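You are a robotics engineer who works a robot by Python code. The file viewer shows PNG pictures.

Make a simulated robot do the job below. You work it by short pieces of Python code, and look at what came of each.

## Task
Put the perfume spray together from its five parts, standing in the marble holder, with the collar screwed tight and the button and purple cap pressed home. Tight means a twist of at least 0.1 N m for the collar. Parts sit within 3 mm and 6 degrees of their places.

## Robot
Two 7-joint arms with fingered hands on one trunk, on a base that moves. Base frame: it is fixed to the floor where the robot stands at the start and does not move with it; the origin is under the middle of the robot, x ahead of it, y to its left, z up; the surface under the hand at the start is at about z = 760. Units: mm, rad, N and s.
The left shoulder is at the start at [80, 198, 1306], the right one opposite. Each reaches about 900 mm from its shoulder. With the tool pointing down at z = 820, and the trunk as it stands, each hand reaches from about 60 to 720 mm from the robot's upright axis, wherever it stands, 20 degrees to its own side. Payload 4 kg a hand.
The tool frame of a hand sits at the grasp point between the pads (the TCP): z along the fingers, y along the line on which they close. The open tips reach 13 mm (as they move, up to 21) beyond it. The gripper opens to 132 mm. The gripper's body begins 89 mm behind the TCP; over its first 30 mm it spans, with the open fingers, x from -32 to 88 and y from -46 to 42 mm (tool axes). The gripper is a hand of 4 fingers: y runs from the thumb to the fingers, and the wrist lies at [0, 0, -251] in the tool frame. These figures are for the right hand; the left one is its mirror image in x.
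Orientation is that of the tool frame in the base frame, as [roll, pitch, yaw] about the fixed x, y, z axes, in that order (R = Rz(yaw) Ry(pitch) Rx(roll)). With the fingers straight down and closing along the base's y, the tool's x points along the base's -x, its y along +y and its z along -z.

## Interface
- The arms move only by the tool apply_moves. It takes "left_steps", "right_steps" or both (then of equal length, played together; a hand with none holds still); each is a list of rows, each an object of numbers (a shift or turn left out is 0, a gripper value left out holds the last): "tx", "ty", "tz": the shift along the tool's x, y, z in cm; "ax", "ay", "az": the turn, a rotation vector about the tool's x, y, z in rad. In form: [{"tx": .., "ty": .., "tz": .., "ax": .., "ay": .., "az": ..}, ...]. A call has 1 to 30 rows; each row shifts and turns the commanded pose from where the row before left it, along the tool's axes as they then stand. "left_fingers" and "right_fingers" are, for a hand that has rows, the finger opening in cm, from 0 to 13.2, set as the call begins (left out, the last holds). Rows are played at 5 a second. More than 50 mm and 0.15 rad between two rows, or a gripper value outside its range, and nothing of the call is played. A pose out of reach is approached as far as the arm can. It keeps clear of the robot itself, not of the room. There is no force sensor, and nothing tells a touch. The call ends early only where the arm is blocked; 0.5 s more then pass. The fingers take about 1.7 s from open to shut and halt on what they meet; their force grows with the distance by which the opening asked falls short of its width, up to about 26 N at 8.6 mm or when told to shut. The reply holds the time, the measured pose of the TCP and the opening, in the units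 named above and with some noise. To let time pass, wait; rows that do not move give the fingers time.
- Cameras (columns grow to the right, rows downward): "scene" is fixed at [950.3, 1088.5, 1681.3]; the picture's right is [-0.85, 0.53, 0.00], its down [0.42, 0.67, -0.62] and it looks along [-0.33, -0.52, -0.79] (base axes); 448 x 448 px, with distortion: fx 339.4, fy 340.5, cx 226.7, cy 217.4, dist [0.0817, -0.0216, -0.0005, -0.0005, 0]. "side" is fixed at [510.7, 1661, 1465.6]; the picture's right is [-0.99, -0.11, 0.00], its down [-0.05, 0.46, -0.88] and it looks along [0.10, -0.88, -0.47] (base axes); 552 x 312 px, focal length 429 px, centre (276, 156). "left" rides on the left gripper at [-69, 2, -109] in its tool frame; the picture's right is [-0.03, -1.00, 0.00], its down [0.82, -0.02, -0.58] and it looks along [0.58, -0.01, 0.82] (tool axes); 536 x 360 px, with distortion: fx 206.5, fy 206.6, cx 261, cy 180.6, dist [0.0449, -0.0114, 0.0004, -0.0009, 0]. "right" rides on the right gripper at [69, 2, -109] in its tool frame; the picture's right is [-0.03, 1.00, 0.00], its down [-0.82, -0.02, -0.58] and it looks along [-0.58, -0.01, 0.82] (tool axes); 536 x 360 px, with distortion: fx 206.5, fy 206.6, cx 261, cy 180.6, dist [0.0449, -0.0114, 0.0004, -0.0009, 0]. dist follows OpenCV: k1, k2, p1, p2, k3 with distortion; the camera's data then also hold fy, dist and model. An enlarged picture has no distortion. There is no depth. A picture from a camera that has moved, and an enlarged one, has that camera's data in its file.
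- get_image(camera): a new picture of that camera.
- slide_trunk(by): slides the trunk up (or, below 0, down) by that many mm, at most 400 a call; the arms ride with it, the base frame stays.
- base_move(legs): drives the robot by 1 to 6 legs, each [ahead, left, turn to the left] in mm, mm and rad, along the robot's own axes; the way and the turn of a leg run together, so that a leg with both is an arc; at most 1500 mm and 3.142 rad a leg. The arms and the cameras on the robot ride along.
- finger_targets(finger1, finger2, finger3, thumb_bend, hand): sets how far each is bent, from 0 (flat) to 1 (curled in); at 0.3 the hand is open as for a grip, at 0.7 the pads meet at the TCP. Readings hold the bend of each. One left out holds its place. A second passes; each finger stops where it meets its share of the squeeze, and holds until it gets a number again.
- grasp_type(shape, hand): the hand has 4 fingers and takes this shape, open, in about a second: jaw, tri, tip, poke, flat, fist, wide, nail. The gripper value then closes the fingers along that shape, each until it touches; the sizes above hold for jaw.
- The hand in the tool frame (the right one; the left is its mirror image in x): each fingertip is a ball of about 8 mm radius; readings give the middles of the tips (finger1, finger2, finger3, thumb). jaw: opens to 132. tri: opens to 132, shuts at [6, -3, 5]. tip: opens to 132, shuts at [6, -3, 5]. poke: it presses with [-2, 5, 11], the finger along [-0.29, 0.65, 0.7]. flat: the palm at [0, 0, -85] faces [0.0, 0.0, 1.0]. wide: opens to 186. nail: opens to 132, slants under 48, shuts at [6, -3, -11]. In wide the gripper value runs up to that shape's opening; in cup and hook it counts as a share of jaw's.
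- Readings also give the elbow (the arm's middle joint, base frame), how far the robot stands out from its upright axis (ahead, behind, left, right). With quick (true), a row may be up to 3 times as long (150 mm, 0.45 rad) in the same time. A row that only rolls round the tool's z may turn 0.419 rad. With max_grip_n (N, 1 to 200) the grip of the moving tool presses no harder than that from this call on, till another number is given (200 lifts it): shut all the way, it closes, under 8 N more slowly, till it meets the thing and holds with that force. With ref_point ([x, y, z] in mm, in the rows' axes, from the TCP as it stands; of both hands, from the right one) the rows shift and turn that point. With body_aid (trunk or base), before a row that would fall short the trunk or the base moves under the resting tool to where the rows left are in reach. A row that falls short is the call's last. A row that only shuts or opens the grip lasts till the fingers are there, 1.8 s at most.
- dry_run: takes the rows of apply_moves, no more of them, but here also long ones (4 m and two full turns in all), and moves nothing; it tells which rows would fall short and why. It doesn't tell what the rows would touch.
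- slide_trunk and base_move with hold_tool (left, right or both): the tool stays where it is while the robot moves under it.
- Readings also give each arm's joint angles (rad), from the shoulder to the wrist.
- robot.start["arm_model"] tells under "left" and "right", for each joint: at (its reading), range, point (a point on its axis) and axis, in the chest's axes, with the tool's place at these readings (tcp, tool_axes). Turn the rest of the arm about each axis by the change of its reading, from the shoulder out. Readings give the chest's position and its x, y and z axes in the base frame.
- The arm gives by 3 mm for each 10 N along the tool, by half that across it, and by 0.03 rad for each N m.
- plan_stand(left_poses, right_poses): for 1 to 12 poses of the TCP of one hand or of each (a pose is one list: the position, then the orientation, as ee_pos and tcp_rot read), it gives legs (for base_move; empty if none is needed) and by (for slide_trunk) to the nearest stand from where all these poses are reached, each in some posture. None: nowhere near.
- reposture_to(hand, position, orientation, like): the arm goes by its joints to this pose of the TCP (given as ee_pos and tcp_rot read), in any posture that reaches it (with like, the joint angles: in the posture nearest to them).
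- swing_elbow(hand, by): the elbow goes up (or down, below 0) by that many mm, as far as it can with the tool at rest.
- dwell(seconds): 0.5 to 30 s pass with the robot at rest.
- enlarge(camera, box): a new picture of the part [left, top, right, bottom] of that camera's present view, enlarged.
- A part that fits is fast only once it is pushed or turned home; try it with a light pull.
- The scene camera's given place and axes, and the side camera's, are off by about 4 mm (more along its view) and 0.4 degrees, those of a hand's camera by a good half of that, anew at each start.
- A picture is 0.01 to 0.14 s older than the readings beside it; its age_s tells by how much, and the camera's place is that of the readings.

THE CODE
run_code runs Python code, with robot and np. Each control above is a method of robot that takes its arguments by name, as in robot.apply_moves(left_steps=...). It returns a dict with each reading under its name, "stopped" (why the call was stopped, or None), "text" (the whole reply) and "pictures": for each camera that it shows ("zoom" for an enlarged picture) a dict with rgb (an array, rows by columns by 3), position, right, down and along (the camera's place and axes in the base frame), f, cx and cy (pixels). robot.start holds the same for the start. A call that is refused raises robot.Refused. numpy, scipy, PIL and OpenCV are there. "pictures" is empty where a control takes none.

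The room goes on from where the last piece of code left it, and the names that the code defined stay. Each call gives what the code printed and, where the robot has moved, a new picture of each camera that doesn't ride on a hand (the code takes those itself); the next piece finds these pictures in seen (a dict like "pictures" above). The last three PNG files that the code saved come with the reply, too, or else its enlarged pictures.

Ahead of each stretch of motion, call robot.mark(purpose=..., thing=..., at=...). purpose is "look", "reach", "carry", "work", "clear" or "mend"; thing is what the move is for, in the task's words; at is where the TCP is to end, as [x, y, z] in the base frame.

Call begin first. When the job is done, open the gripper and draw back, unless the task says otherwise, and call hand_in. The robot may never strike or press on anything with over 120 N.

Request:
begin()

```text
The code runs in /workdir/runs/start0.
time: 0.0
left_ee_pos: [355.9, 436.2, 973.5]
left_tcp_rot: [-3.141, -0.001, -3.141]
left_opening: 132.1
left_shape: jaw
left_bend: [0.3, 0.3, 0.3, 0.3]
left_fingertips: [[-18.8, 73.9, 5.3], [18.8, 74.0, 5.5], [18.1, -74.4, 4.8], [-17.4, -73.4, 5.0]]
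left_joint angles: [0.716, -0.548, 1.614, 0.995, 1.848, 2.861, 2.702]
left_elbow: [138.3, 248.7, 1111.5]
right_ee_pos: [660.1, -411.1, 1003.1]
right_tcp_rot: [-3.141, -0.002, -3.141]
right_opening: 132.0
right_shape: jaw
right_bend: [0.3, 0.3, 0.3, 0.3]
right_fingertips: [[17.5, 73.6, 4.9], [-18.8, 73.7, 5.8], [-17.8, -74.2, 5.0], [17.6, -74.2, 4.7]]
right_joint angles: [0.353, 1.15, -0.106, 0.88, 2.169, 2.485, 0.244]
right_elbow: [376.4, -303.3, 1186.0]
trunk travel left (down, up): [-716.0, 124.0]
robot x, y, heading: [2.4, 0.3, 0.001]
stands out: [715.0, 275.0, 519.0, 494.0]
chest position: [3.3, -1.3, 1305.0]
chest axes: [[1.0, 0.0, -0.0026], [0.0, 1.0, 0.0002], [0.0026, -0.0002, 1.0]]
at 0 s; pictures: scene, side
```

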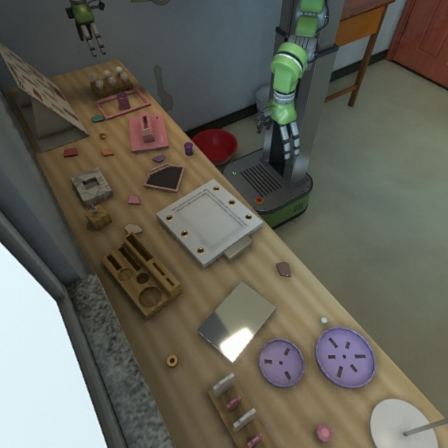

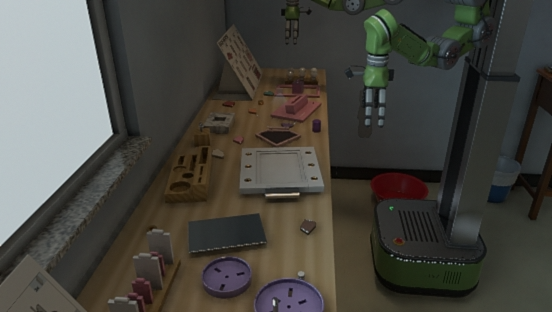

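```python
from PIL import Image
import json
print(robot.start.keys())
print(robot.start['arm_model'])
def save(p,name,s=1):
    im=Image.fromarray(p['rgb'].astype(np.uint8))
    if s!=1: im=im.resize((int(im.width*s),int(im.height*s)),Image.LANCZOS)
    im.save(name)
r=robot.get_image(camera='right'); save(r['pictures']['right'],'r.png',2)
print({k:v for k,v in r['pictures']['right'].items() if k!='rgb'})
r=robot.get_image(camera='left'); save(r['pictures']['left'],'l.png',2)
r=robot.enlarge(camera='scene',box=[30,50,230,250]); 
print({k:v for k,v in r['pictures']['zoom'].items() if k!='rgb'}, r['pictures']['zoom']['rgb'].shape)
save(r['pictures']['zoom'],'z.png',2)
```

```text
dict_keys(['stopped', 'text', 'time', 'left_ee_pos', 'left_tcp_rot', 'left_opening', 'left_shape', 'left_bend', 'left_fingertips', 'left_joint angles', 'left_elbow', 'right_ee_pos', 'right_tcp_rot', 'right_opening', 'right_shape', 'right_bend', 'right_fingertips', 'right_joint angles', 'right_elbow', 'trunk travel left (down, up)', 'robot x, y, heading', 'stands out', 'chest position', 'chest axes', 'pictures', 'arm_model'])
{'left': {'at': [0.71628, -0.54838, 1.6153, 0.99466, 1.84778, 2.86025, 2.70177], 'range': [[-1.8675, 1.8675], [-1.15192, 2.16421], [-0.45379, 1.65806], [0.03491, 2.56563], [-2.86234, 2.86234], [-2.86234, 2.86234], [-3.00197, 3.00197]], 'point': [[76.3, 197.8, 100.3], [76.6, 197.8, 0.3], [10.9, 140.3, -143.2], [135.1, 248.3, -192.4], [212.8, 316.0, -178.0], [350.6, 436.1, -79.9], [350.9, 436.1, -149.9]], 'axis': [[-0.0026, 0.0002, 1.0], [0.6566, -0.7543, 0.0019], [0.6566, -0.7543, 0.0019], [0.6566, -0.7543, 0.0019], [-0.664, -0.5792, -0.4728], [-0.7856, -0.3686, 0.497], [-0.0042, 0.0002, 1.0]], 'slides': [False, False, False, False, False, False, False], 'tcp': [351.7, 436.1,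 -331.2], 'tool_axes': [[-1.0, 0.0001, -0.0042], [0.0001, 1.0, -0.0002], [0.0042, -0.0002, -1.0]]}, 'right': {'at': [0.35325, 1.15087, -0.10664, 0.87895, 2.16979, 2.48465, 0.24522], 'range': [[-1.8675, 1.8675], [-1.15192, 2.16421], [-0.45379, 1.65806], [0.03491, 2.56563], [-2.86234, 2.86234], [-2.86234, 2.86234], [-3.00197, 3.00197]], 'point': [[76.3, -197.2, 100.4], [76.6, -197.2, 0.4], [220.6, -250.3, -67.7], [374.0, -306.8, -120.6], [471.6, -342.8, -120.4], [654.2, -410.2, -48.4], [654.5, -410.2, -118.4]], 'axis': [[0.0026, -0.0002, -1.0], [-0.346, -0.9382, -0.0007], [-0.346, -0.9382, -0.0007], [-0.346, -0.9382, -0.0007], [0.8797, -0.3247, 0.3474], [0.8422, 0.2102, -0.4966], [0.0043, 0.0, -1.0]], 'slides': [False, False, False, False, False, False, False], 'tcp': [655.2, -410.2, -299.7], 'tool_axes': [[-1.0, 0.0, -0.0043], [0.0, 1.0, 0.0], [0.0043, 0.0, -1.0]]}}
{'position': array([ 592.3, -408. , 1111.5]), 'right': array([2.600e-02, 9.997e-01, 3.000e-04]), 'down': array([ 0.817 , -0.0215,  0.5762]), 'along': array([ 0.5761, -0.0147, -0.8173]), 'f': 206.5, 'cx': 261.0, 'cy': 180.6, 'fy': 206.6, 'dist': array([ 0.0449, -0.0114,  0.0004, -0.0009,  0.    ]), 'model': 'radial', 'age_s': 0.123}
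{'position': array([ 950.3, 1088.5, 1681.3]), 'right': array([-0.8472,  0.5312,  0.    ]), 'down': array([ 0.4177,  0.6661, -0.618 ]), 'along': array([-0.3283, -0.5236, -0.7862]), 'f': 774.5, 'cx': 439.1, 'cy': 373.8, 'age_s': 0.096} (448, 448, 3)
at 0 s; pictures: r.png, l.png, z.png
```

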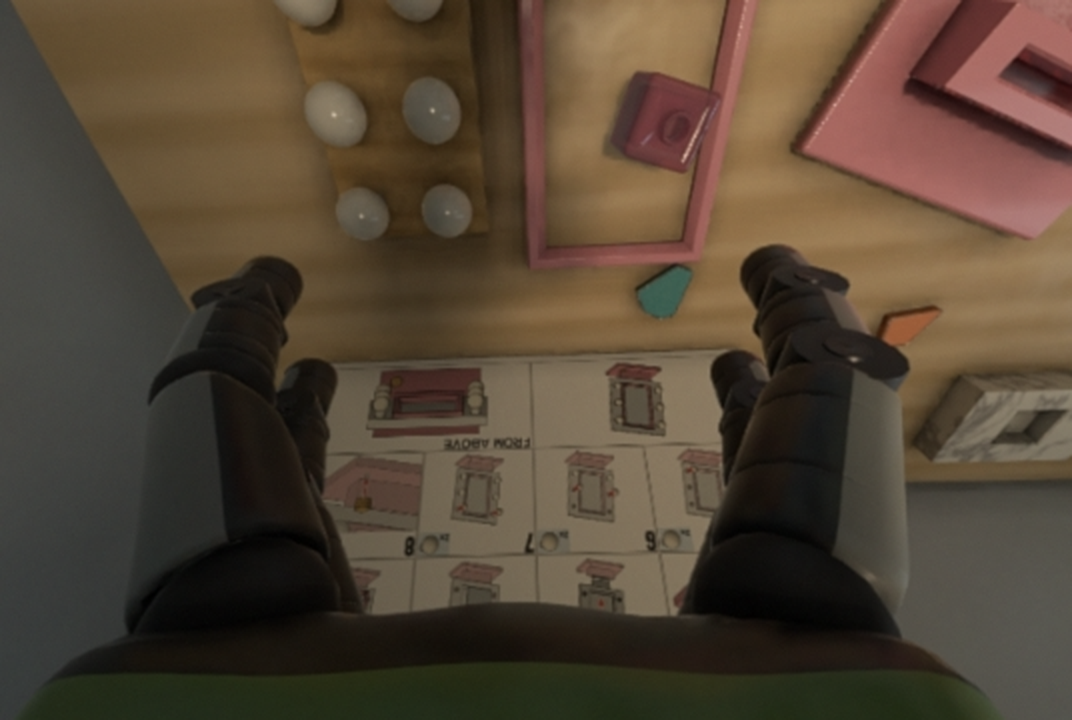

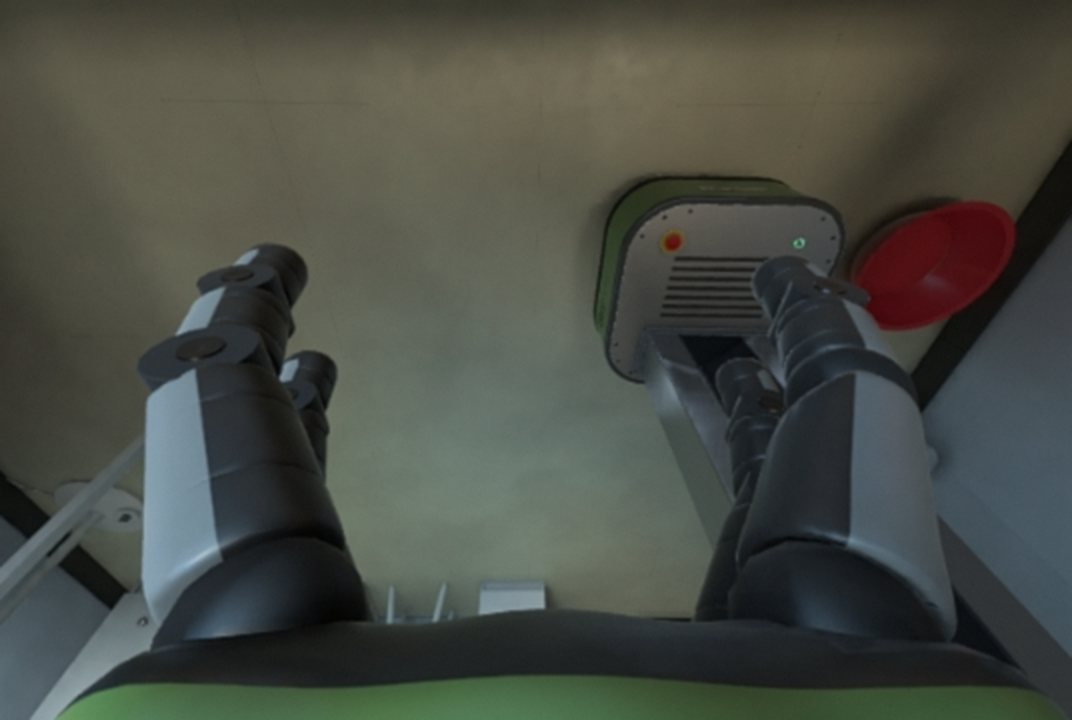

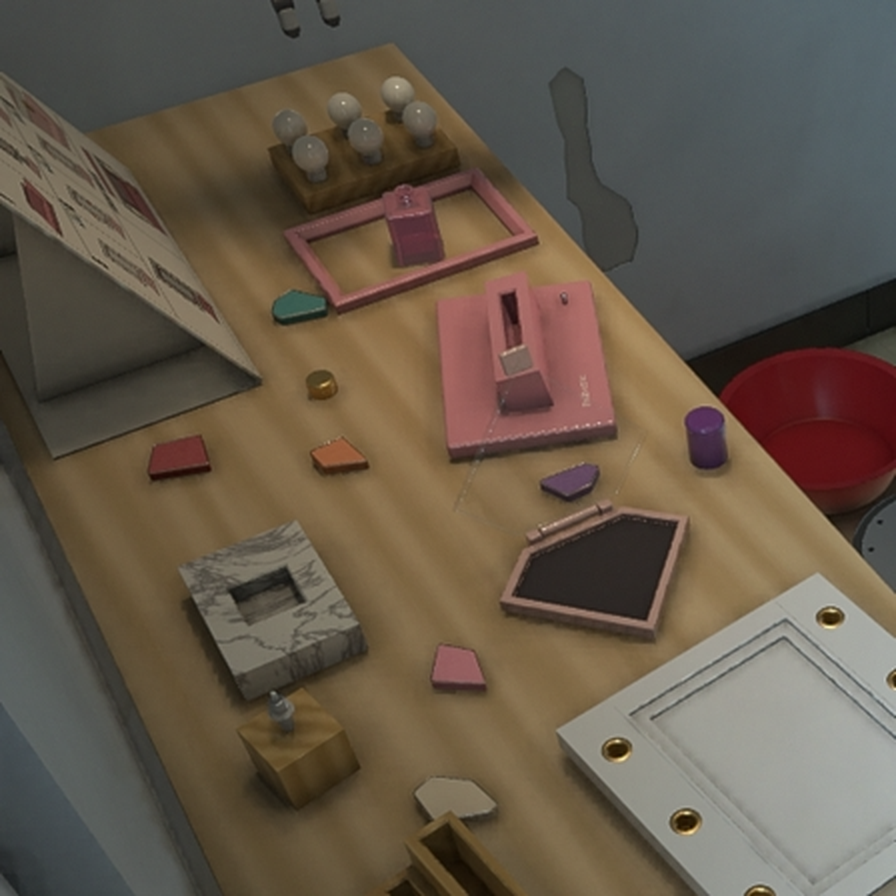

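```python
Z={}
def zoom(cam,box,name=None,s=2):
    r=robot.enlarge(camera=cam,box=box); p=r['pictures']['zoom']
    if name: Z[name]=p
    return p
def montage(ps,name,cols=2,size=None,s=1):
    ims=[Image.fromarray(p['rgb'].astype(np.uint8)) if isinstance(p,dict) else p for p in ps]
    if s!=1: ims=[im.resize((int(im.width*s),int(im.height*s)),Image.LANCZOS) for im in ims]
    w=max(i.width for i in ims);h=max(i.height for i in ims)
    rows=(len(ims)+cols-1)//cols
    M=Image.new('RGB',(w*cols,h*rows))
    for k,i in enumerate(ims): M.paste(i,((k%cols)*w,(k//cols)*h))
    M.save(name)
a=zoom('scene',[62,160,137,235],'sc_holder')
b=zoom('scene',[85,75,160,150],'sc_bottle')
c=zoom('scene',[150,110,225,185],'sc_cap')
d=zoom('scene',[135,325,210,400],'sc_collar')
montage([a,b,c,d],'m1.png',s=1.3)
a=zoom('scene',[180,290,448,448],'sc_near'); save(a,'m2.png',2)
a=zoom('side',[180,50,345,160],'sd_far'); save(a,'m3.png',2)
for k,p in Z.items(): print(k,p['rgb'].shape,p['f'],p['cx'],p['cy'],p['along'])
```

```text
sc_holder (448, 448, 3) 2049.2 980.8 342.5 [-0.3283 -0.5236 -0.7862]
sc_bottle (448, 448, 3) 2060.3 845.8 848.0 [-0.3283 -0.5236 -0.7862]
sc_cap (448, 448, 3) 2038.2 458.0 639.2 [-0.3283 -0.5236 -0.7862]
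sc_collar (448, 448, 3) 2051.4 546.7 -635.3 [-0.3283 -0.5236 -0.7862]
sc_near (448, 448, 3) 582.1 79.6 63.1 [-0.3283 -0.5236 -0.7862]
sd_far (312, 552, 3) 1215.7 314.3 300.7 [ 0.0955 -0.8795 -0.4662]
at 0 s; pictures: m1.png, m2.png, m3.png
```

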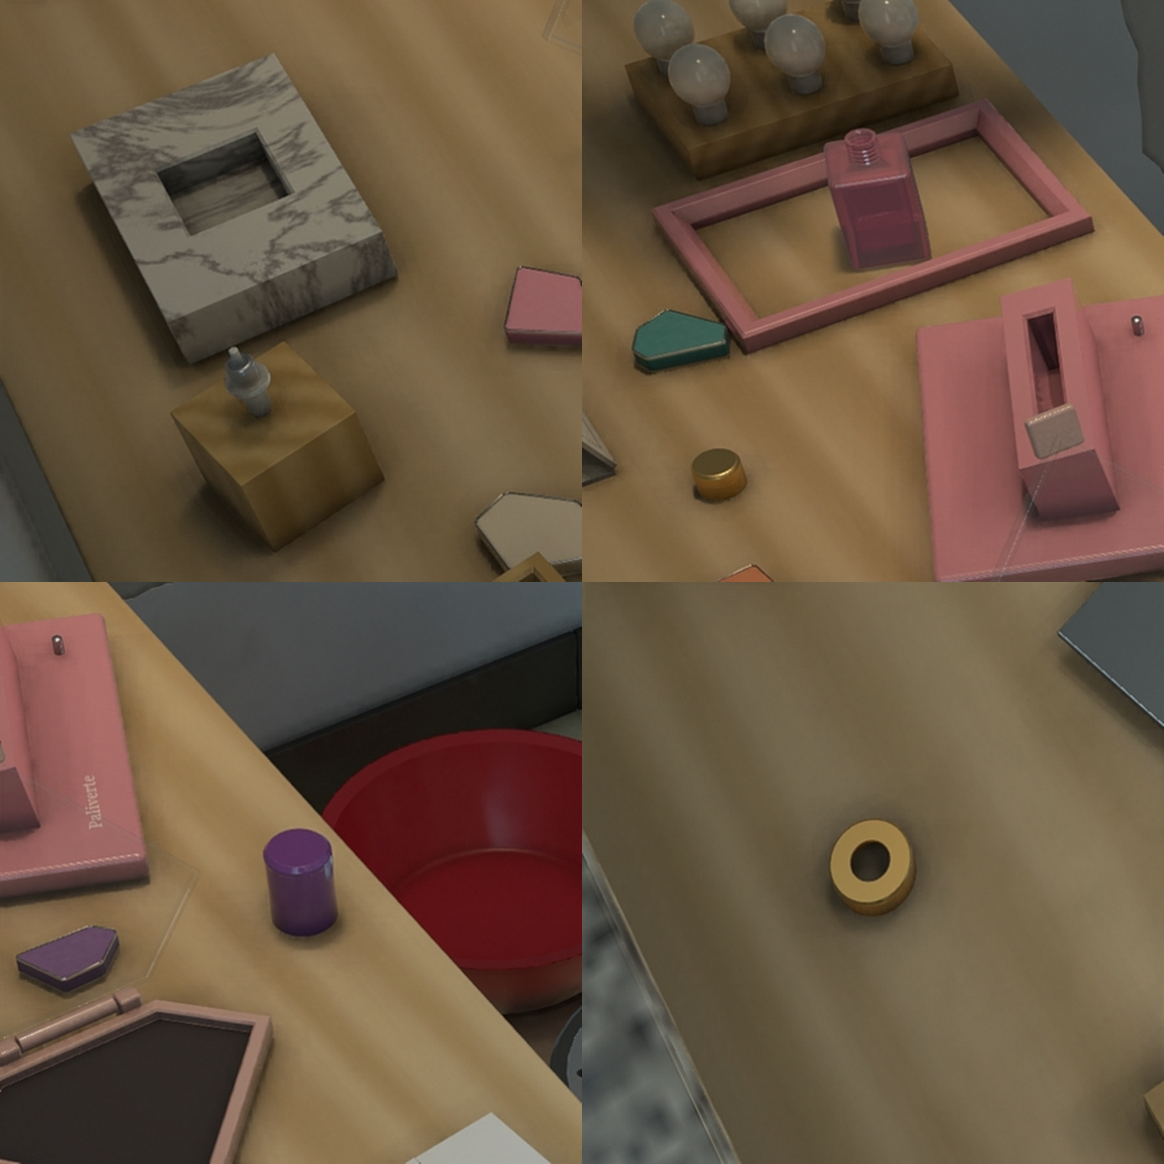

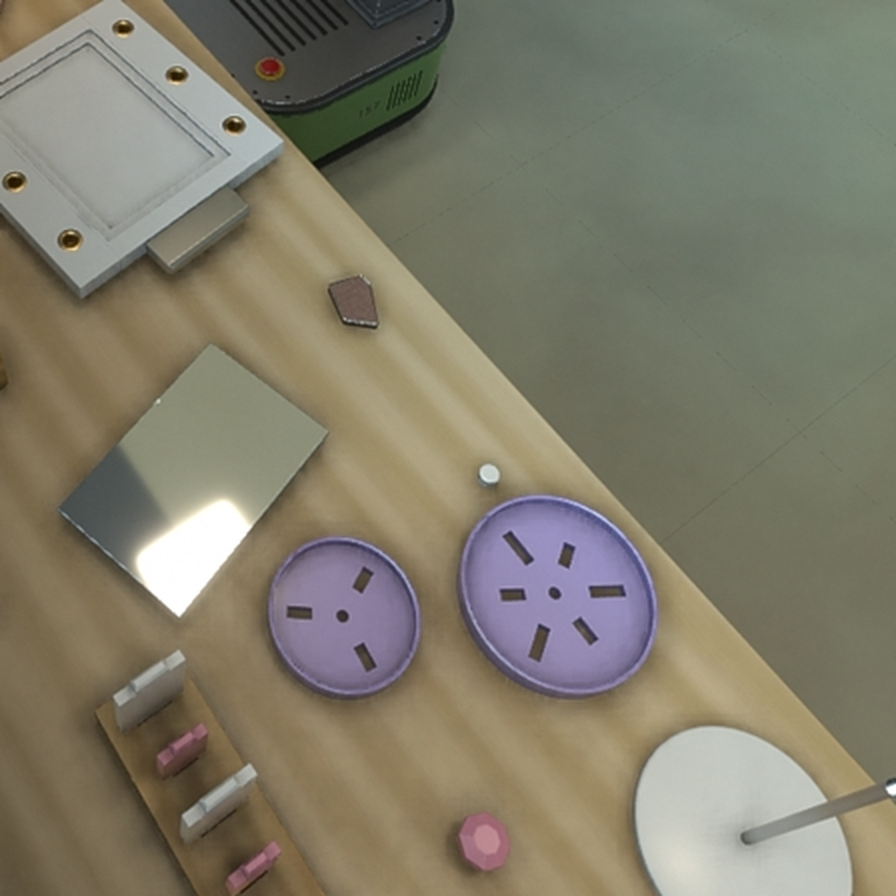

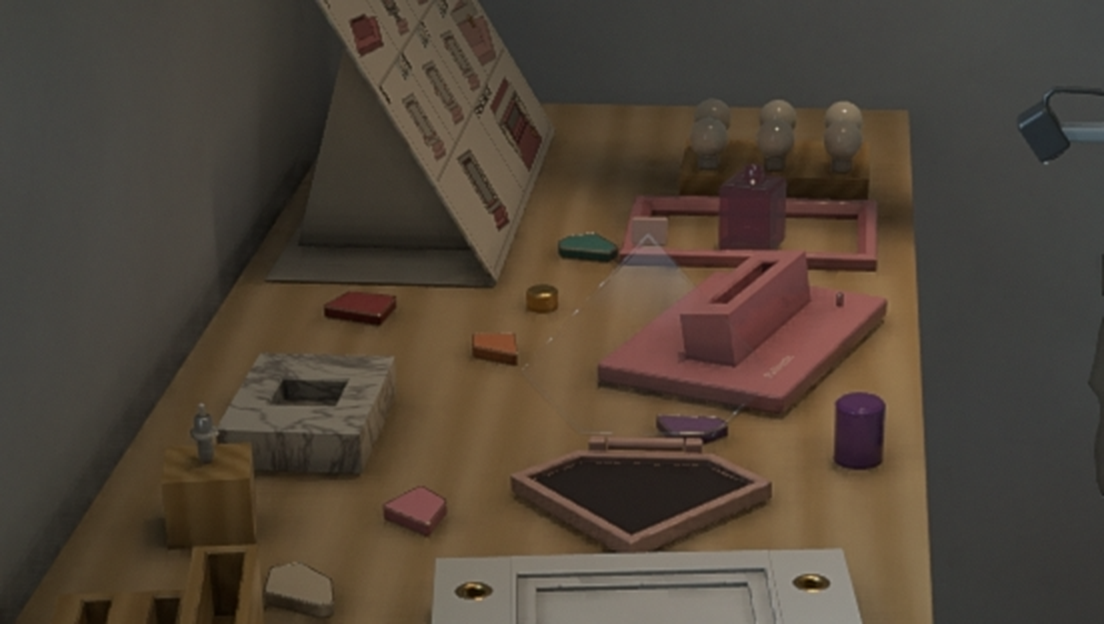

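```python
a=zoom('scene',[300,297,346,343],'sc_btn')
b=zoom('scene',[80,112,126,158],'sc_knob')
c=zoom('scene',[72,185,122,235],'sc_pump')
d=zoom('scene',[100,78,146,124],'sc_bottle2')
montage([a,b,c,d],'m1.png',s=1.3)
a=zoom('side',[270,256,332,291],'sd_btn')
b=zoom('side',[175,125,237,160],'sd_pump')
c=zoom('side',[265,72,327,107],'sd_bottle')
d=zoom('side',[285,108,347,143],'sd_cap')
e=zoom('side',[0,230,145,312],'sd_card')
f=zoom('side',[110,200,190,245],'sd_collar')
montage([a,b,c,d,e,f],'m2.png',s=1.2)
a=zoom('side',[170,20,294,110],'sd_card2'); save(a,'m3.png',2)
```

```text
at 0 s; pictures: m1.png, m2.png, m3.png
```

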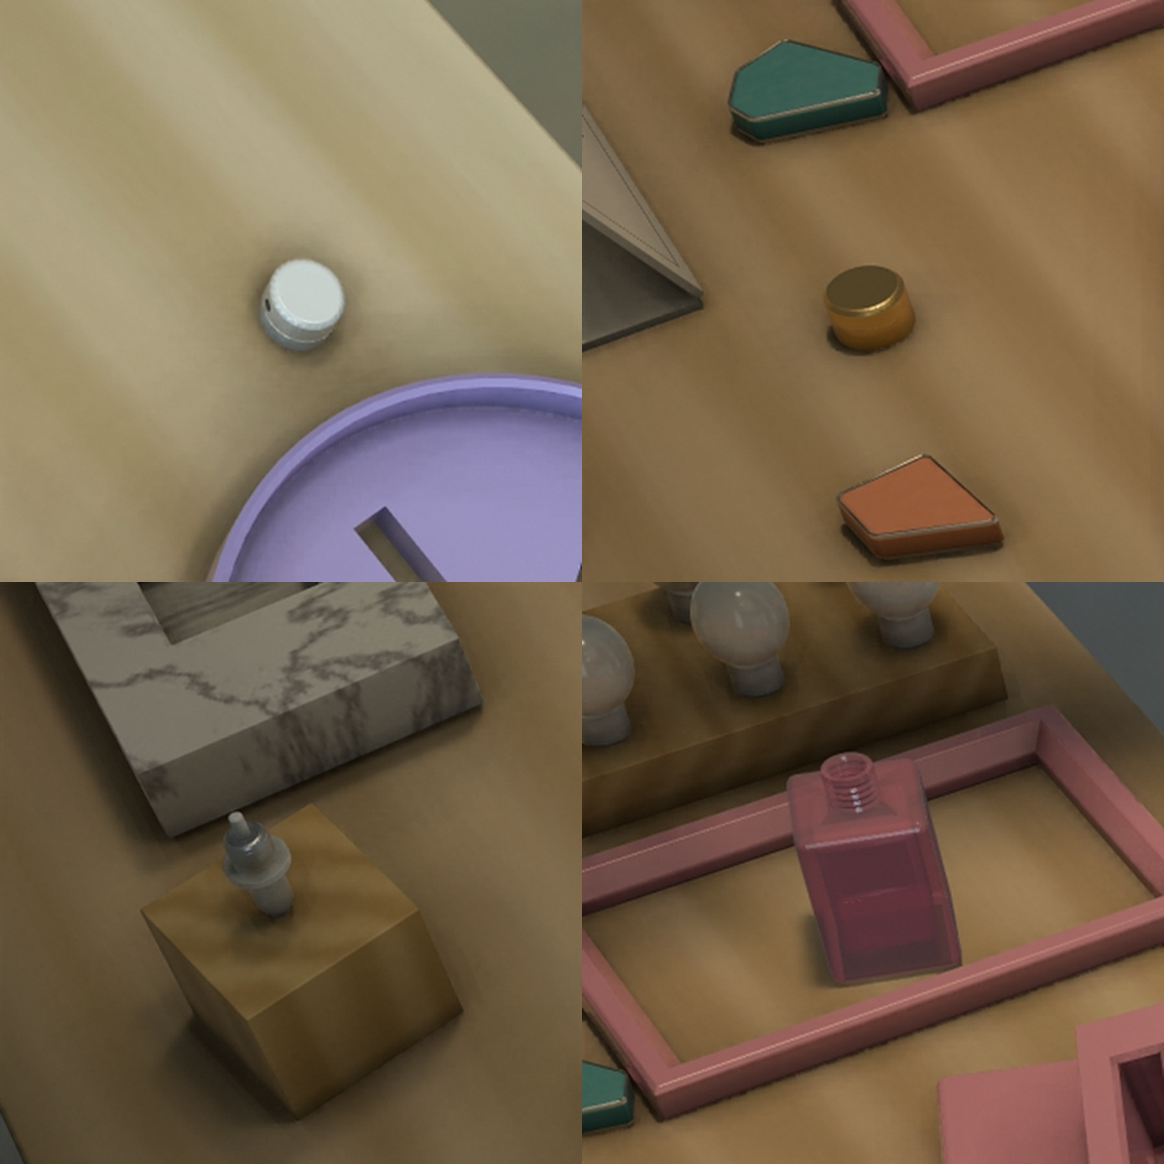

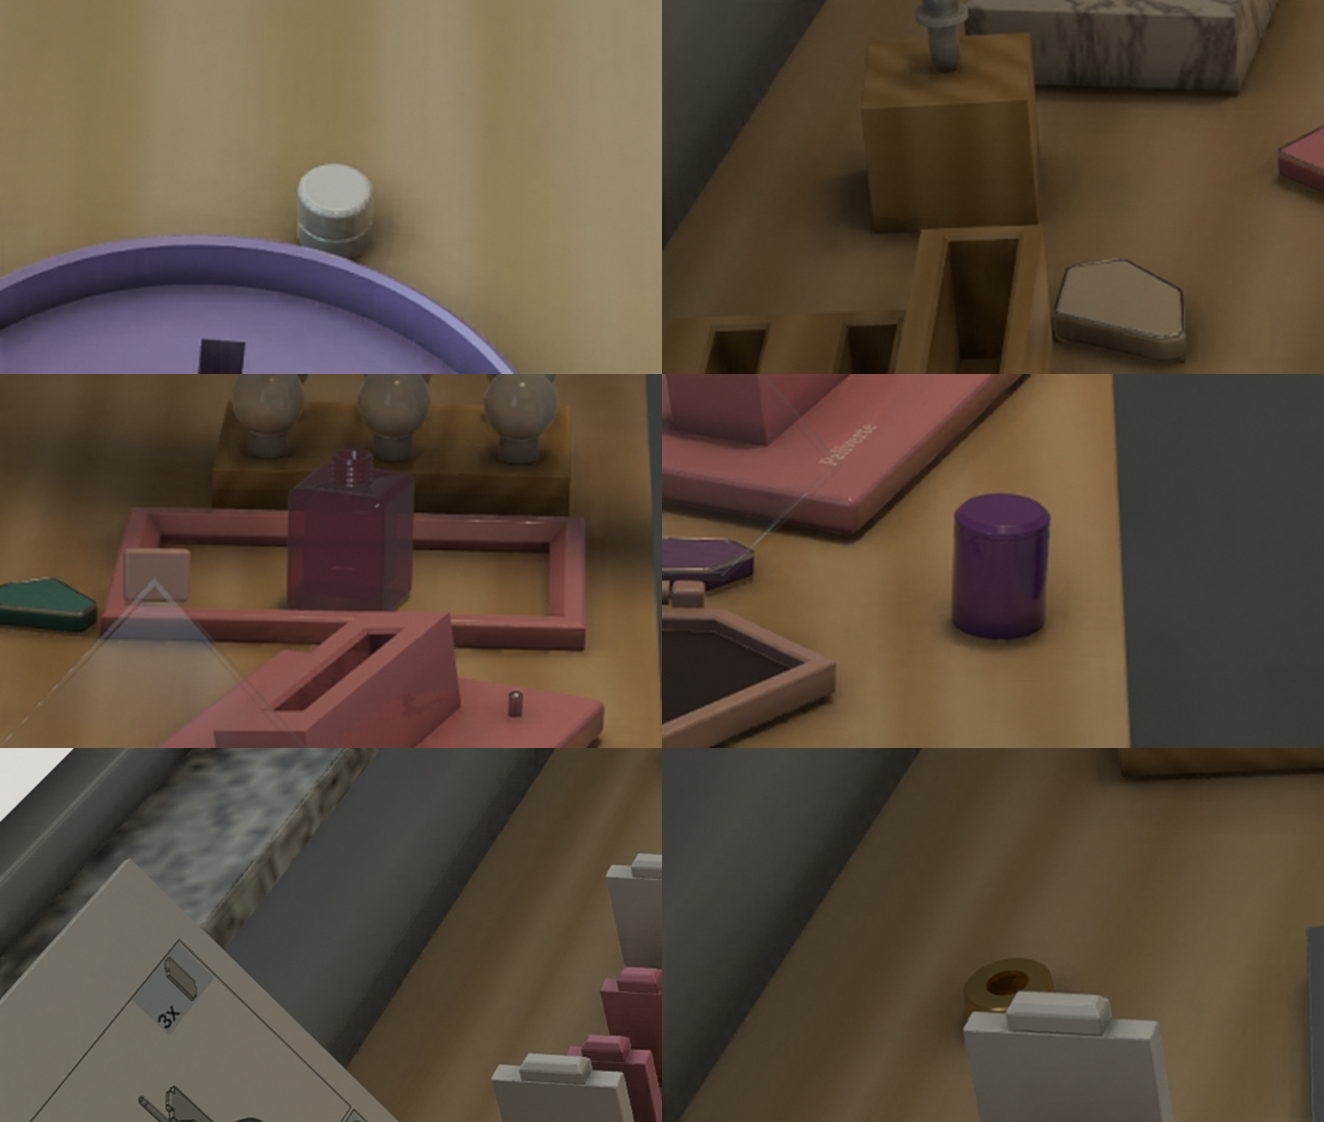

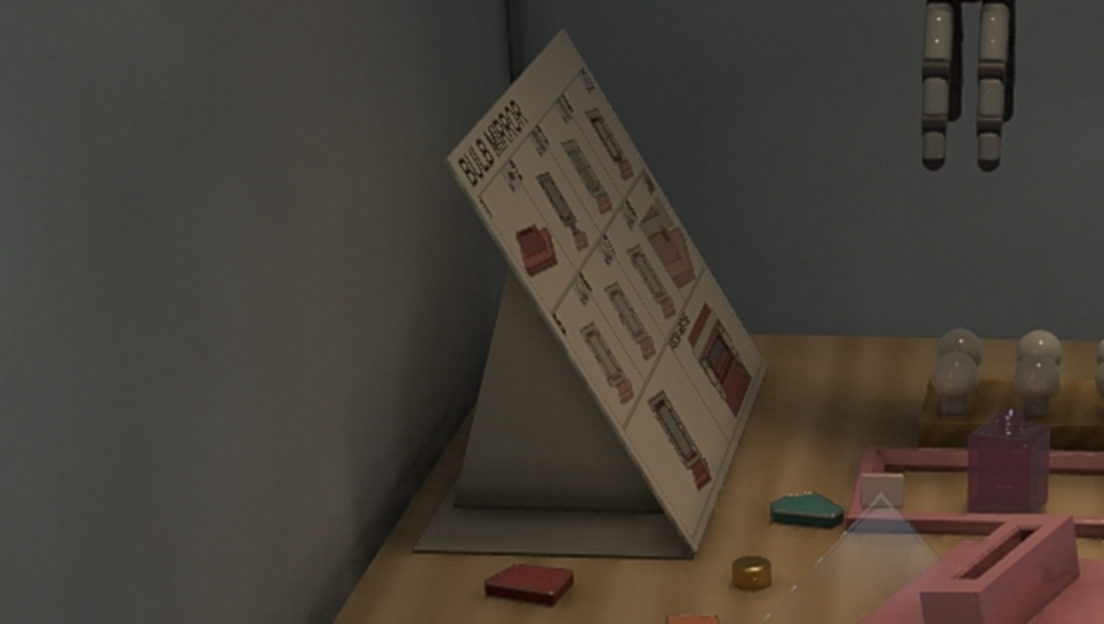

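```python
import cv2
from scipy.spatial.transform import Rotation as Rot
def ray(p,u,v):
    fy=p.get('fy',p['f'])
    x=(u-p['cx'])/p['f']; y=(v-p['cy'])/fy
    if 'dist' in p and p['dist'] is not None:
        K=np.array([[p['f'],0,p['cx']],[0,fy,p['cy']],[0,0,1]])
        x,y=cv2.undistortPoints(np.array([[[u,v]]],float),K,np.array(p['dist'],float))[0,0]
    d=x*np.array(p['right'])+y*np.array(p['down'])+np.array(p['along'])
    return np.array(p['position'],float),d/np.linalg.norm(d)
def onz(p,u,v,z):
    o,d=ray(p,u,v); return o+d*(z-o[2])/d[2]
def tri(*obs):
    A=np.zeros((3,3));b=np.zeros(3);rs=[]
    for p,u,v in obs:
        o,d=ray(p,u,v); M=np.eye(3)-np.outer(d,d);A+=M;b+=M@o;rs.append((o,M))
    X=np.linalg.solve(A,b)
    return X,[round(float(np.linalg.norm(M@(X-o))),2) for o,M in rs]
def proj(p,X):
    X=np.array(X,float)-np.array(p['position'])
    x=X@np.array(p['right']);y=X@np.array(p['down']);z=X@np.array(p['along'])
    x=x/z;y=y/z
    if 'dist' in p and p['dist'] is not None:
        k1,k2,p1,p2,k3=p['dist'];r2=x*x+y*y;f=1+k1*r2+k2*r2*r2+k3*r2**3
        x,y=x*f+2*p1*x*y+p2*(r2+2*x*x),y*f+p1*(r2+2*y*y)+2*p2*x*y
    return np.stack([p['f']*x+p['cx'],p.get('fy',p['f'])*y+p['cy']],-1)
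from PIL import ImageDraw
def grid(p,s=2,step=50,crop=None,pts=None,lines=None,gain=1.0,show=True):
    rgb=np.clip(p['rgb'].astype(float)*gain,0,255).astype(np.uint8)
    im=Image.fromarray(rgb)
    x0,y0=0,0
    if crop: im=im.crop(crop);x0,y0=crop[:2]
    im=im.resize((int(im.width*s),int(im.height*s)),Image.BICUBIC)
    d=ImageDraw.Draw(im)
    T=lambda u,v:((u-x0+0.5)*s-0.5,(v-y0+0.5)*s-0.5)
    if show:
      for u in range(0,2000,step):
        X,_=T(u,0)
        if 0<=X<im.width: d.line([(X,0),(X,8)],fill=(255,255,0));d.text((X+2,8),str(u),fill=(255,255,0))
        _,Y=T(0,u)
        if 0<=Y<im.height: d.line([(0,Y),(8,Y)],fill=(255,255,0));d.text((10,Y-4),str(u),fill=(255,255,0))
    if pts is not None:
        for q in pts:
            X,Y=T(*q); d.ellipse([X-1.5,Y-1.5,X+1.5,Y+1.5],fill=(0,255,0))
    if lines is not None:
        for L in lines:
            d.line([T(*q) for q in L],fill=(0,255,255),width=1)
    return im
a=zoom('side',[185,105,247,140],'sd_holder')
b=zoom('side',[180,118,242,153],'sd_pump')
grid(Z['sc_holder'],s=2.5,gain=1.3).save('m1.png')
montage([grid(Z['sd_holder'],gain=1.5),grid(Z['sd_pump'],gain=1.5)],'m2.png',cols=1)
montage([grid(Z['sc_bottle2'],gain=1.3,crop=(100,100,350,350),s=3),grid(Z['sd_bottle'],gain=1.5,crop=(180,0,430,250),s=3)],'m3.png',cols=2)
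```

```text
at 0 s; pictures: m1.png, m2.png, m3.png
```

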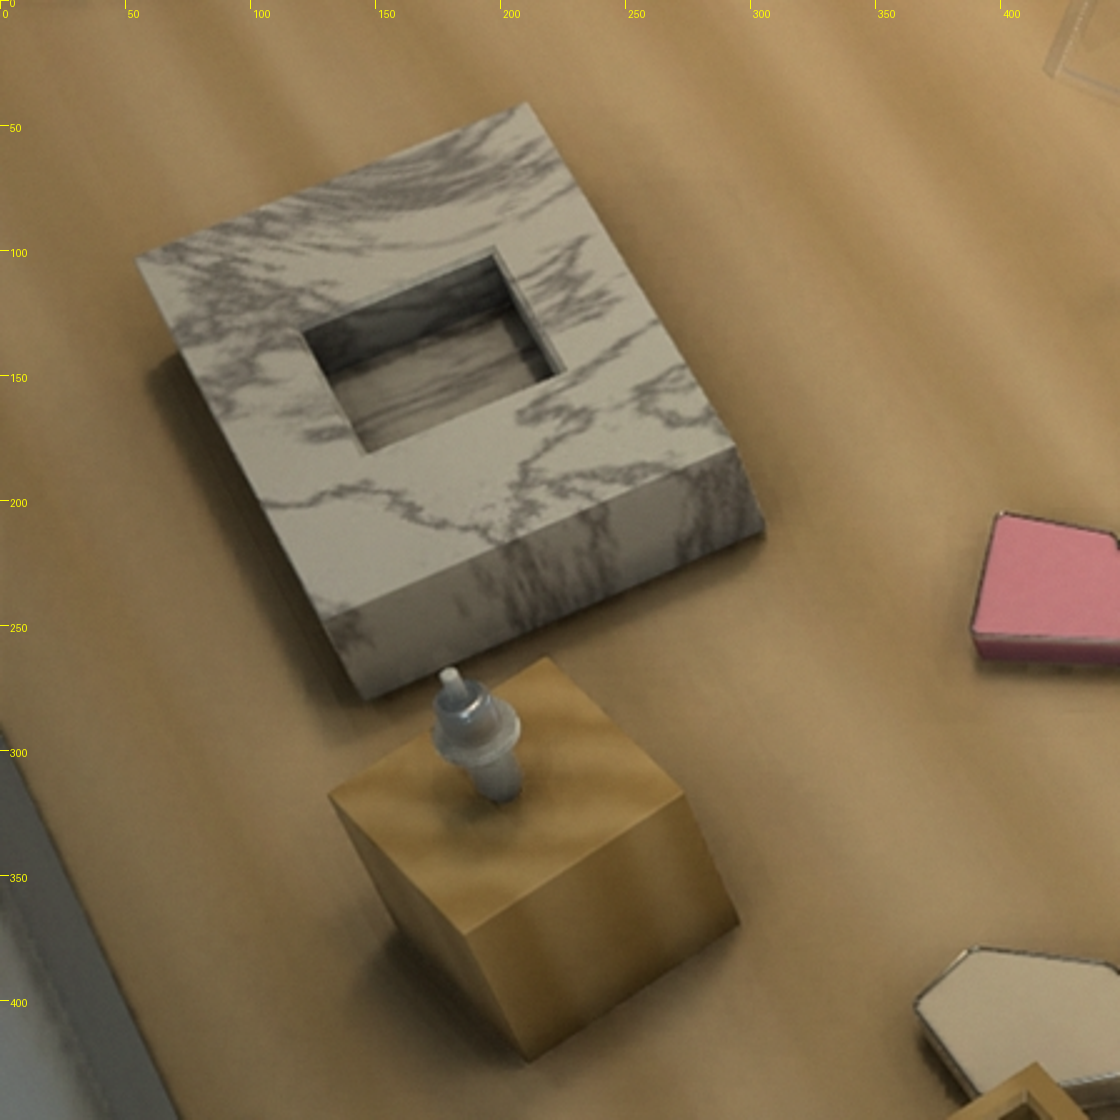

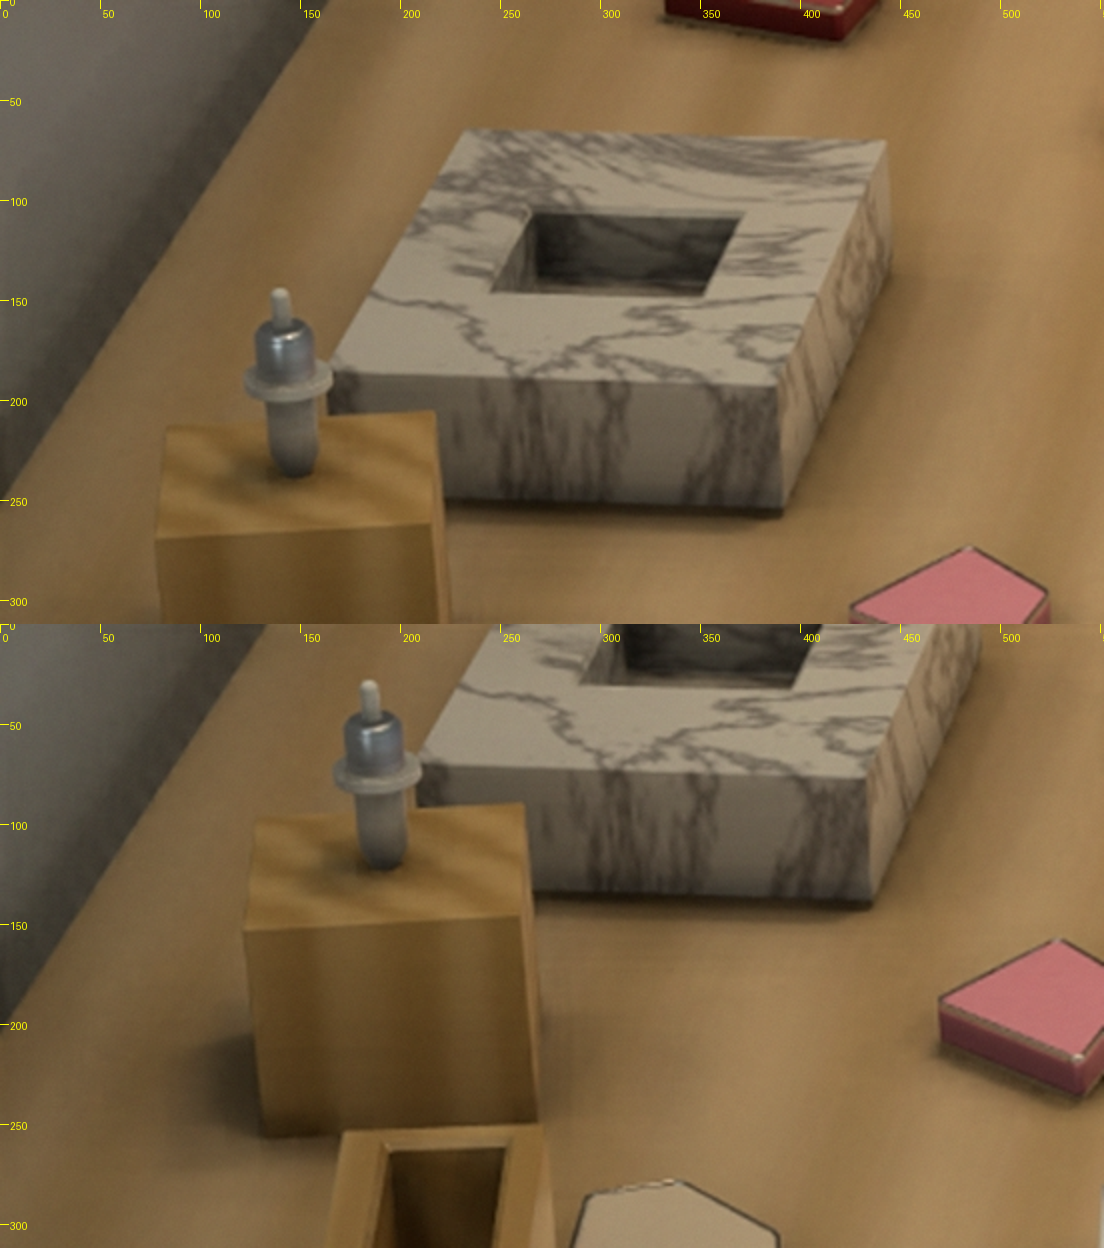

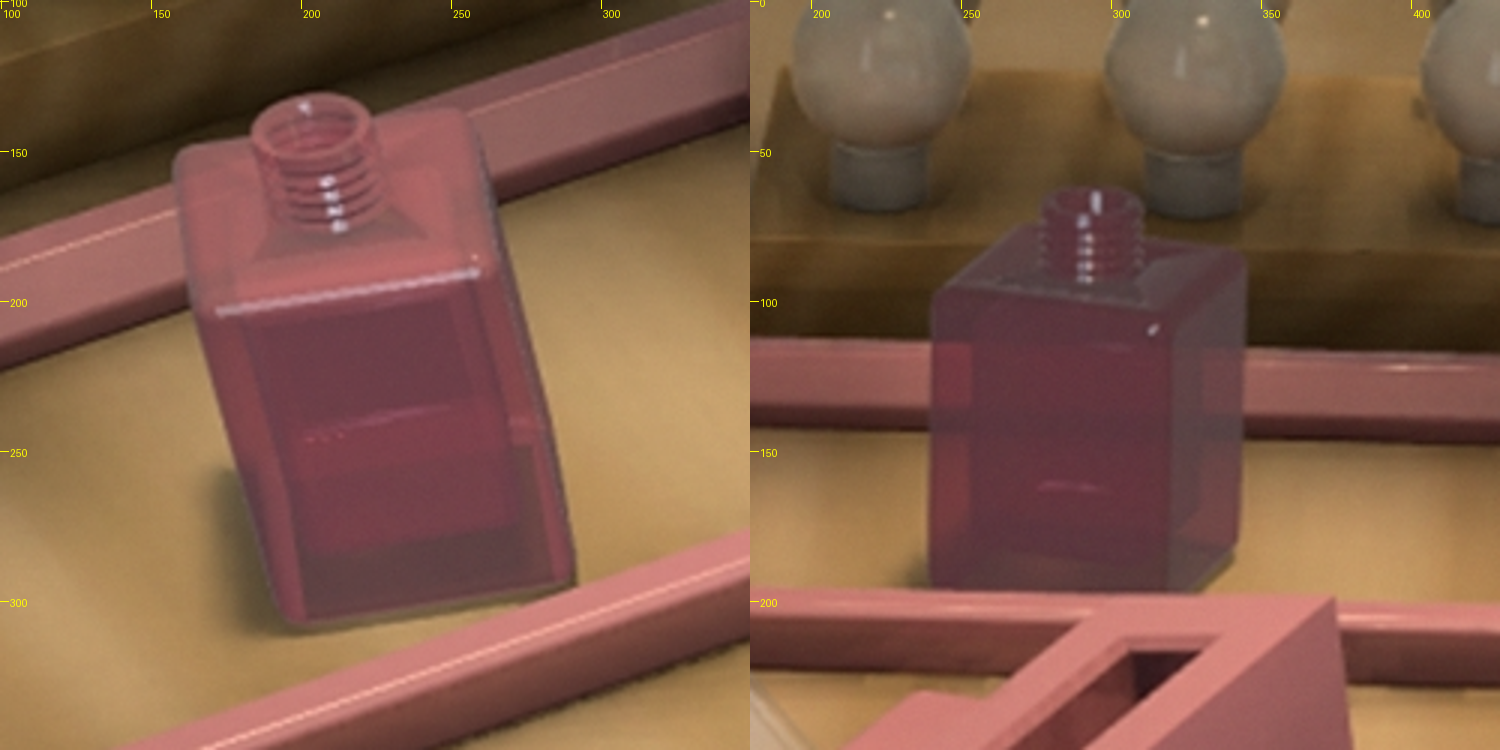

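```python
np.set_printoptions(precision=1,suppress=True)
sc=Z['sc_holder'];sd=Z['sd_holder'];sp=Z['sd_pump']
def P(s,x,y,x0=0,y0=0): return ((x+0.5)/s-0.5+x0,(y+0.5)/s-0.5+y0)
pairs={'h_far_l':((135,259),(463,130)),'h_far_r':((527,101),(886,141)),'h_near_r':((736,445),(777,386)),'h_near_r_bot':((766,533),(783,511)),
'p_far_l':((297,331),(526,207)),'p_far_r':((495,246),(748,212)),'p_near_r':((567,371),(706,297)),'p_near_l':((364,456),(489,292)),
'stem_top':((449,674),(280,293)),'blk_fl':((328,795),(166,426)),'blk_fr':((547,657),(435,410)),'blk_nr':((683,792),(431,523)),'blk_nl':((467,933),(156,539))}
for k,(a,b) in pairs.items():
    print(k,tri((sc,*P(2.5,*a)),(sd,*P(2,*b))))
print('blk bot',tri((sc,*P(2.5,741,922)),(sp,*P(2,539,1122-624))),tri((sc,*P(2.5,528,1061)),(sp,*P(2,263,1137-624))))
print('neck',tri((Z['sc_bottle2'],*P(3,310,126,100,100)),(Z['sd_bottle'],*P(3,1092-750,203,180,0))))
print('btn',tri((Z['sc_btn'],*P(1.3,307,294)),(Z['sd_btn'],*P(1.2,335,188))))
print('cap',tri((Z['sc_cap'],*P(1.3,298,850-582)),(Z['sd_cap'],*P(1.2,1002-662,513-374))))
print('collar',tri((Z['sc_collar'],*P(1.3,870-582,861-582)),(Z['sd_collar'],*P(1.2,1008-662,984-748))))
a=zoom('right',[285,15,385,105],'r_bottle');b=zoom('right',[446,170,536,250],'r_holder')
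grid(a,s=2,gain=1.5).save('m1.png');grid(b,s=2,gain=1.5).save('m2.png')
```

```text
h_far_l (array([957.3,  47.3, 798.7]), [0.94, 0.94])
h_far_r (array([858.5,  43.8, 798.6]), [1.3, 1.3])
h_near_r (array([855.6, 180.8, 797.2]), [1.29, 1.29])
h_near_r_bot (array([856.2, 181. , 767.3]), [1.71, 1.71])
p_far_l (array([931.6,  92.2, 799.1]), [0.95, 0.95])
p_far_r (array([881.8,  87.9, 798. ]), [1.43, 1.43])
p_near_r (array([880.9, 137.3, 798.1]), [1.65, 1.65])
p_near_l (array([930.2, 137. , 796.8]), [1.83, 1.83])
stem_top (array([936.7, 269.1, 853.1]), [0.96, 0.96])
blk_fl (array([969.7, 249.3, 813.1]), [0.95, 0.95])
blk_fr (array([915.8, 236.6, 813.5]), [1.21, 1.21])
blk_nr (array([903.7, 288.5, 812.1]), [1.12, 1.12])
blk_nl (array([956.7, 301.8, 812.3]), [0.62, 0.62])
blk bot (array([903.3, 288.4, 765.2]), [1.21, 1.21]) (array([957.3, 301.2, 765.6]), [0.6, 0.6])
neck (array([ 620.7, -299.8,  839. ]), [2.29, 2.29])
btn (array([534.4, 925.1, 776.5]), [1.83, 1.83])
cap (array([520.3, 123.1, 811. ]), [2.05, 2.05])
collar (array([931.4, 799.7, 776.4]), [0.94, 0.94])
at 0 s; pictures: m1.png, m2.png
```

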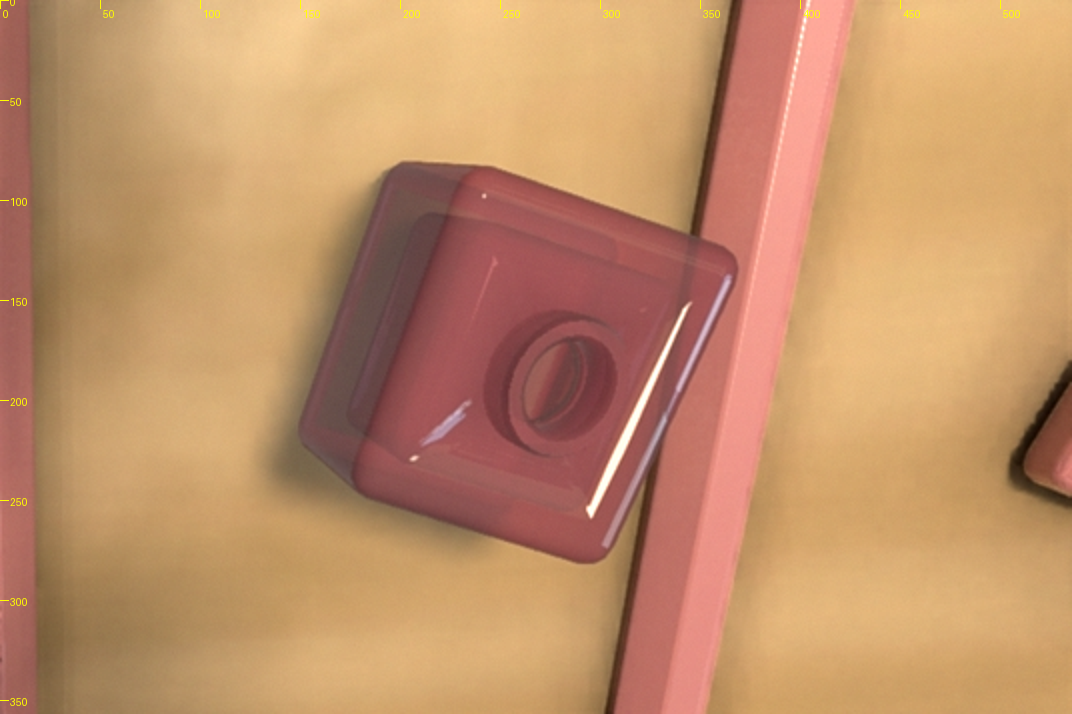

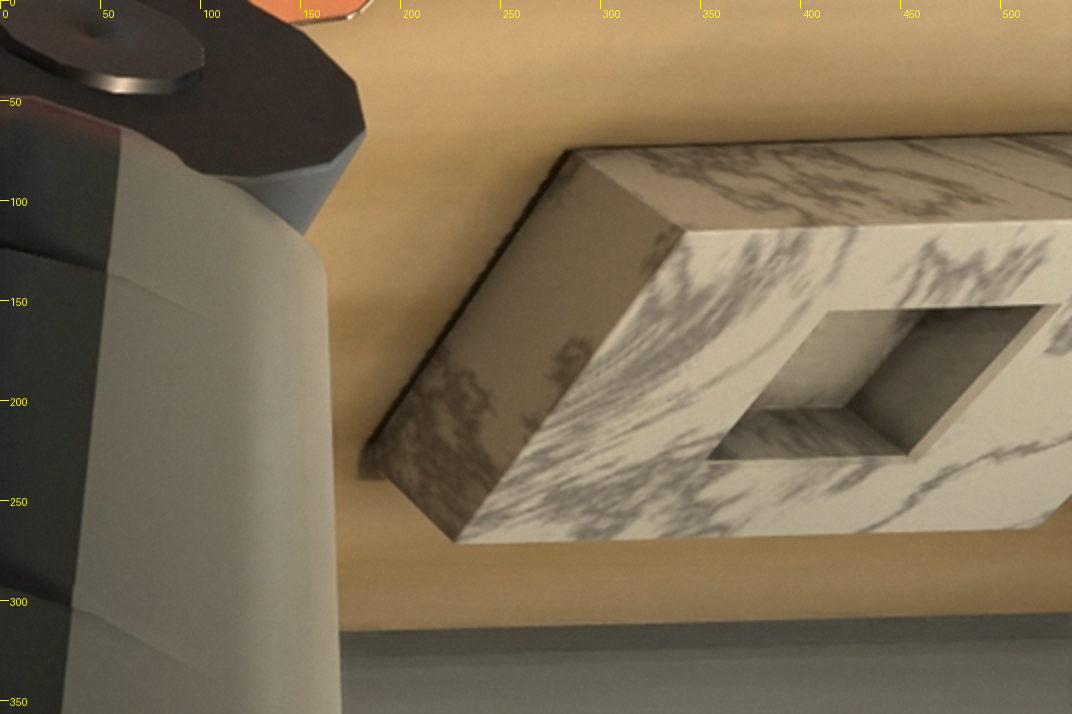

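```python
a=zoom('side',[300,0,552,312],'sd_robot'); grid(a,s=2.5,gain=1.8).save('m1.png')
a=zoom('scene',[180,0,400,240],'sc_robot'); grid(a,s=2.2,gain=1.6).save('m2.png')
L0=robot.get_image(camera='left')['pictures']['left']
grid(L0,s=2.2,gain=2).save('m3.png')
for u in (0,100,260,400,535): print(u,onz(L0,u,0,0),onz(L0,u,0,760))
```

```text
0 [ 487.  1443.5    0. ] [444.5 736.1 760. ]
100 [ 499.3 1060.9    0. ] [448.2 622.2 760. ]
260 [521.4 442.2   0. ] [454.8 438.  760. ]
400 [ 530.5 -101.5    0. ] [457.5 276.1 760. ]
535 [ 541.  -622.6    0. ] [460.6 121.  760. ]
at 0 s; pictures: m1.png, m2.png, m3.png
```

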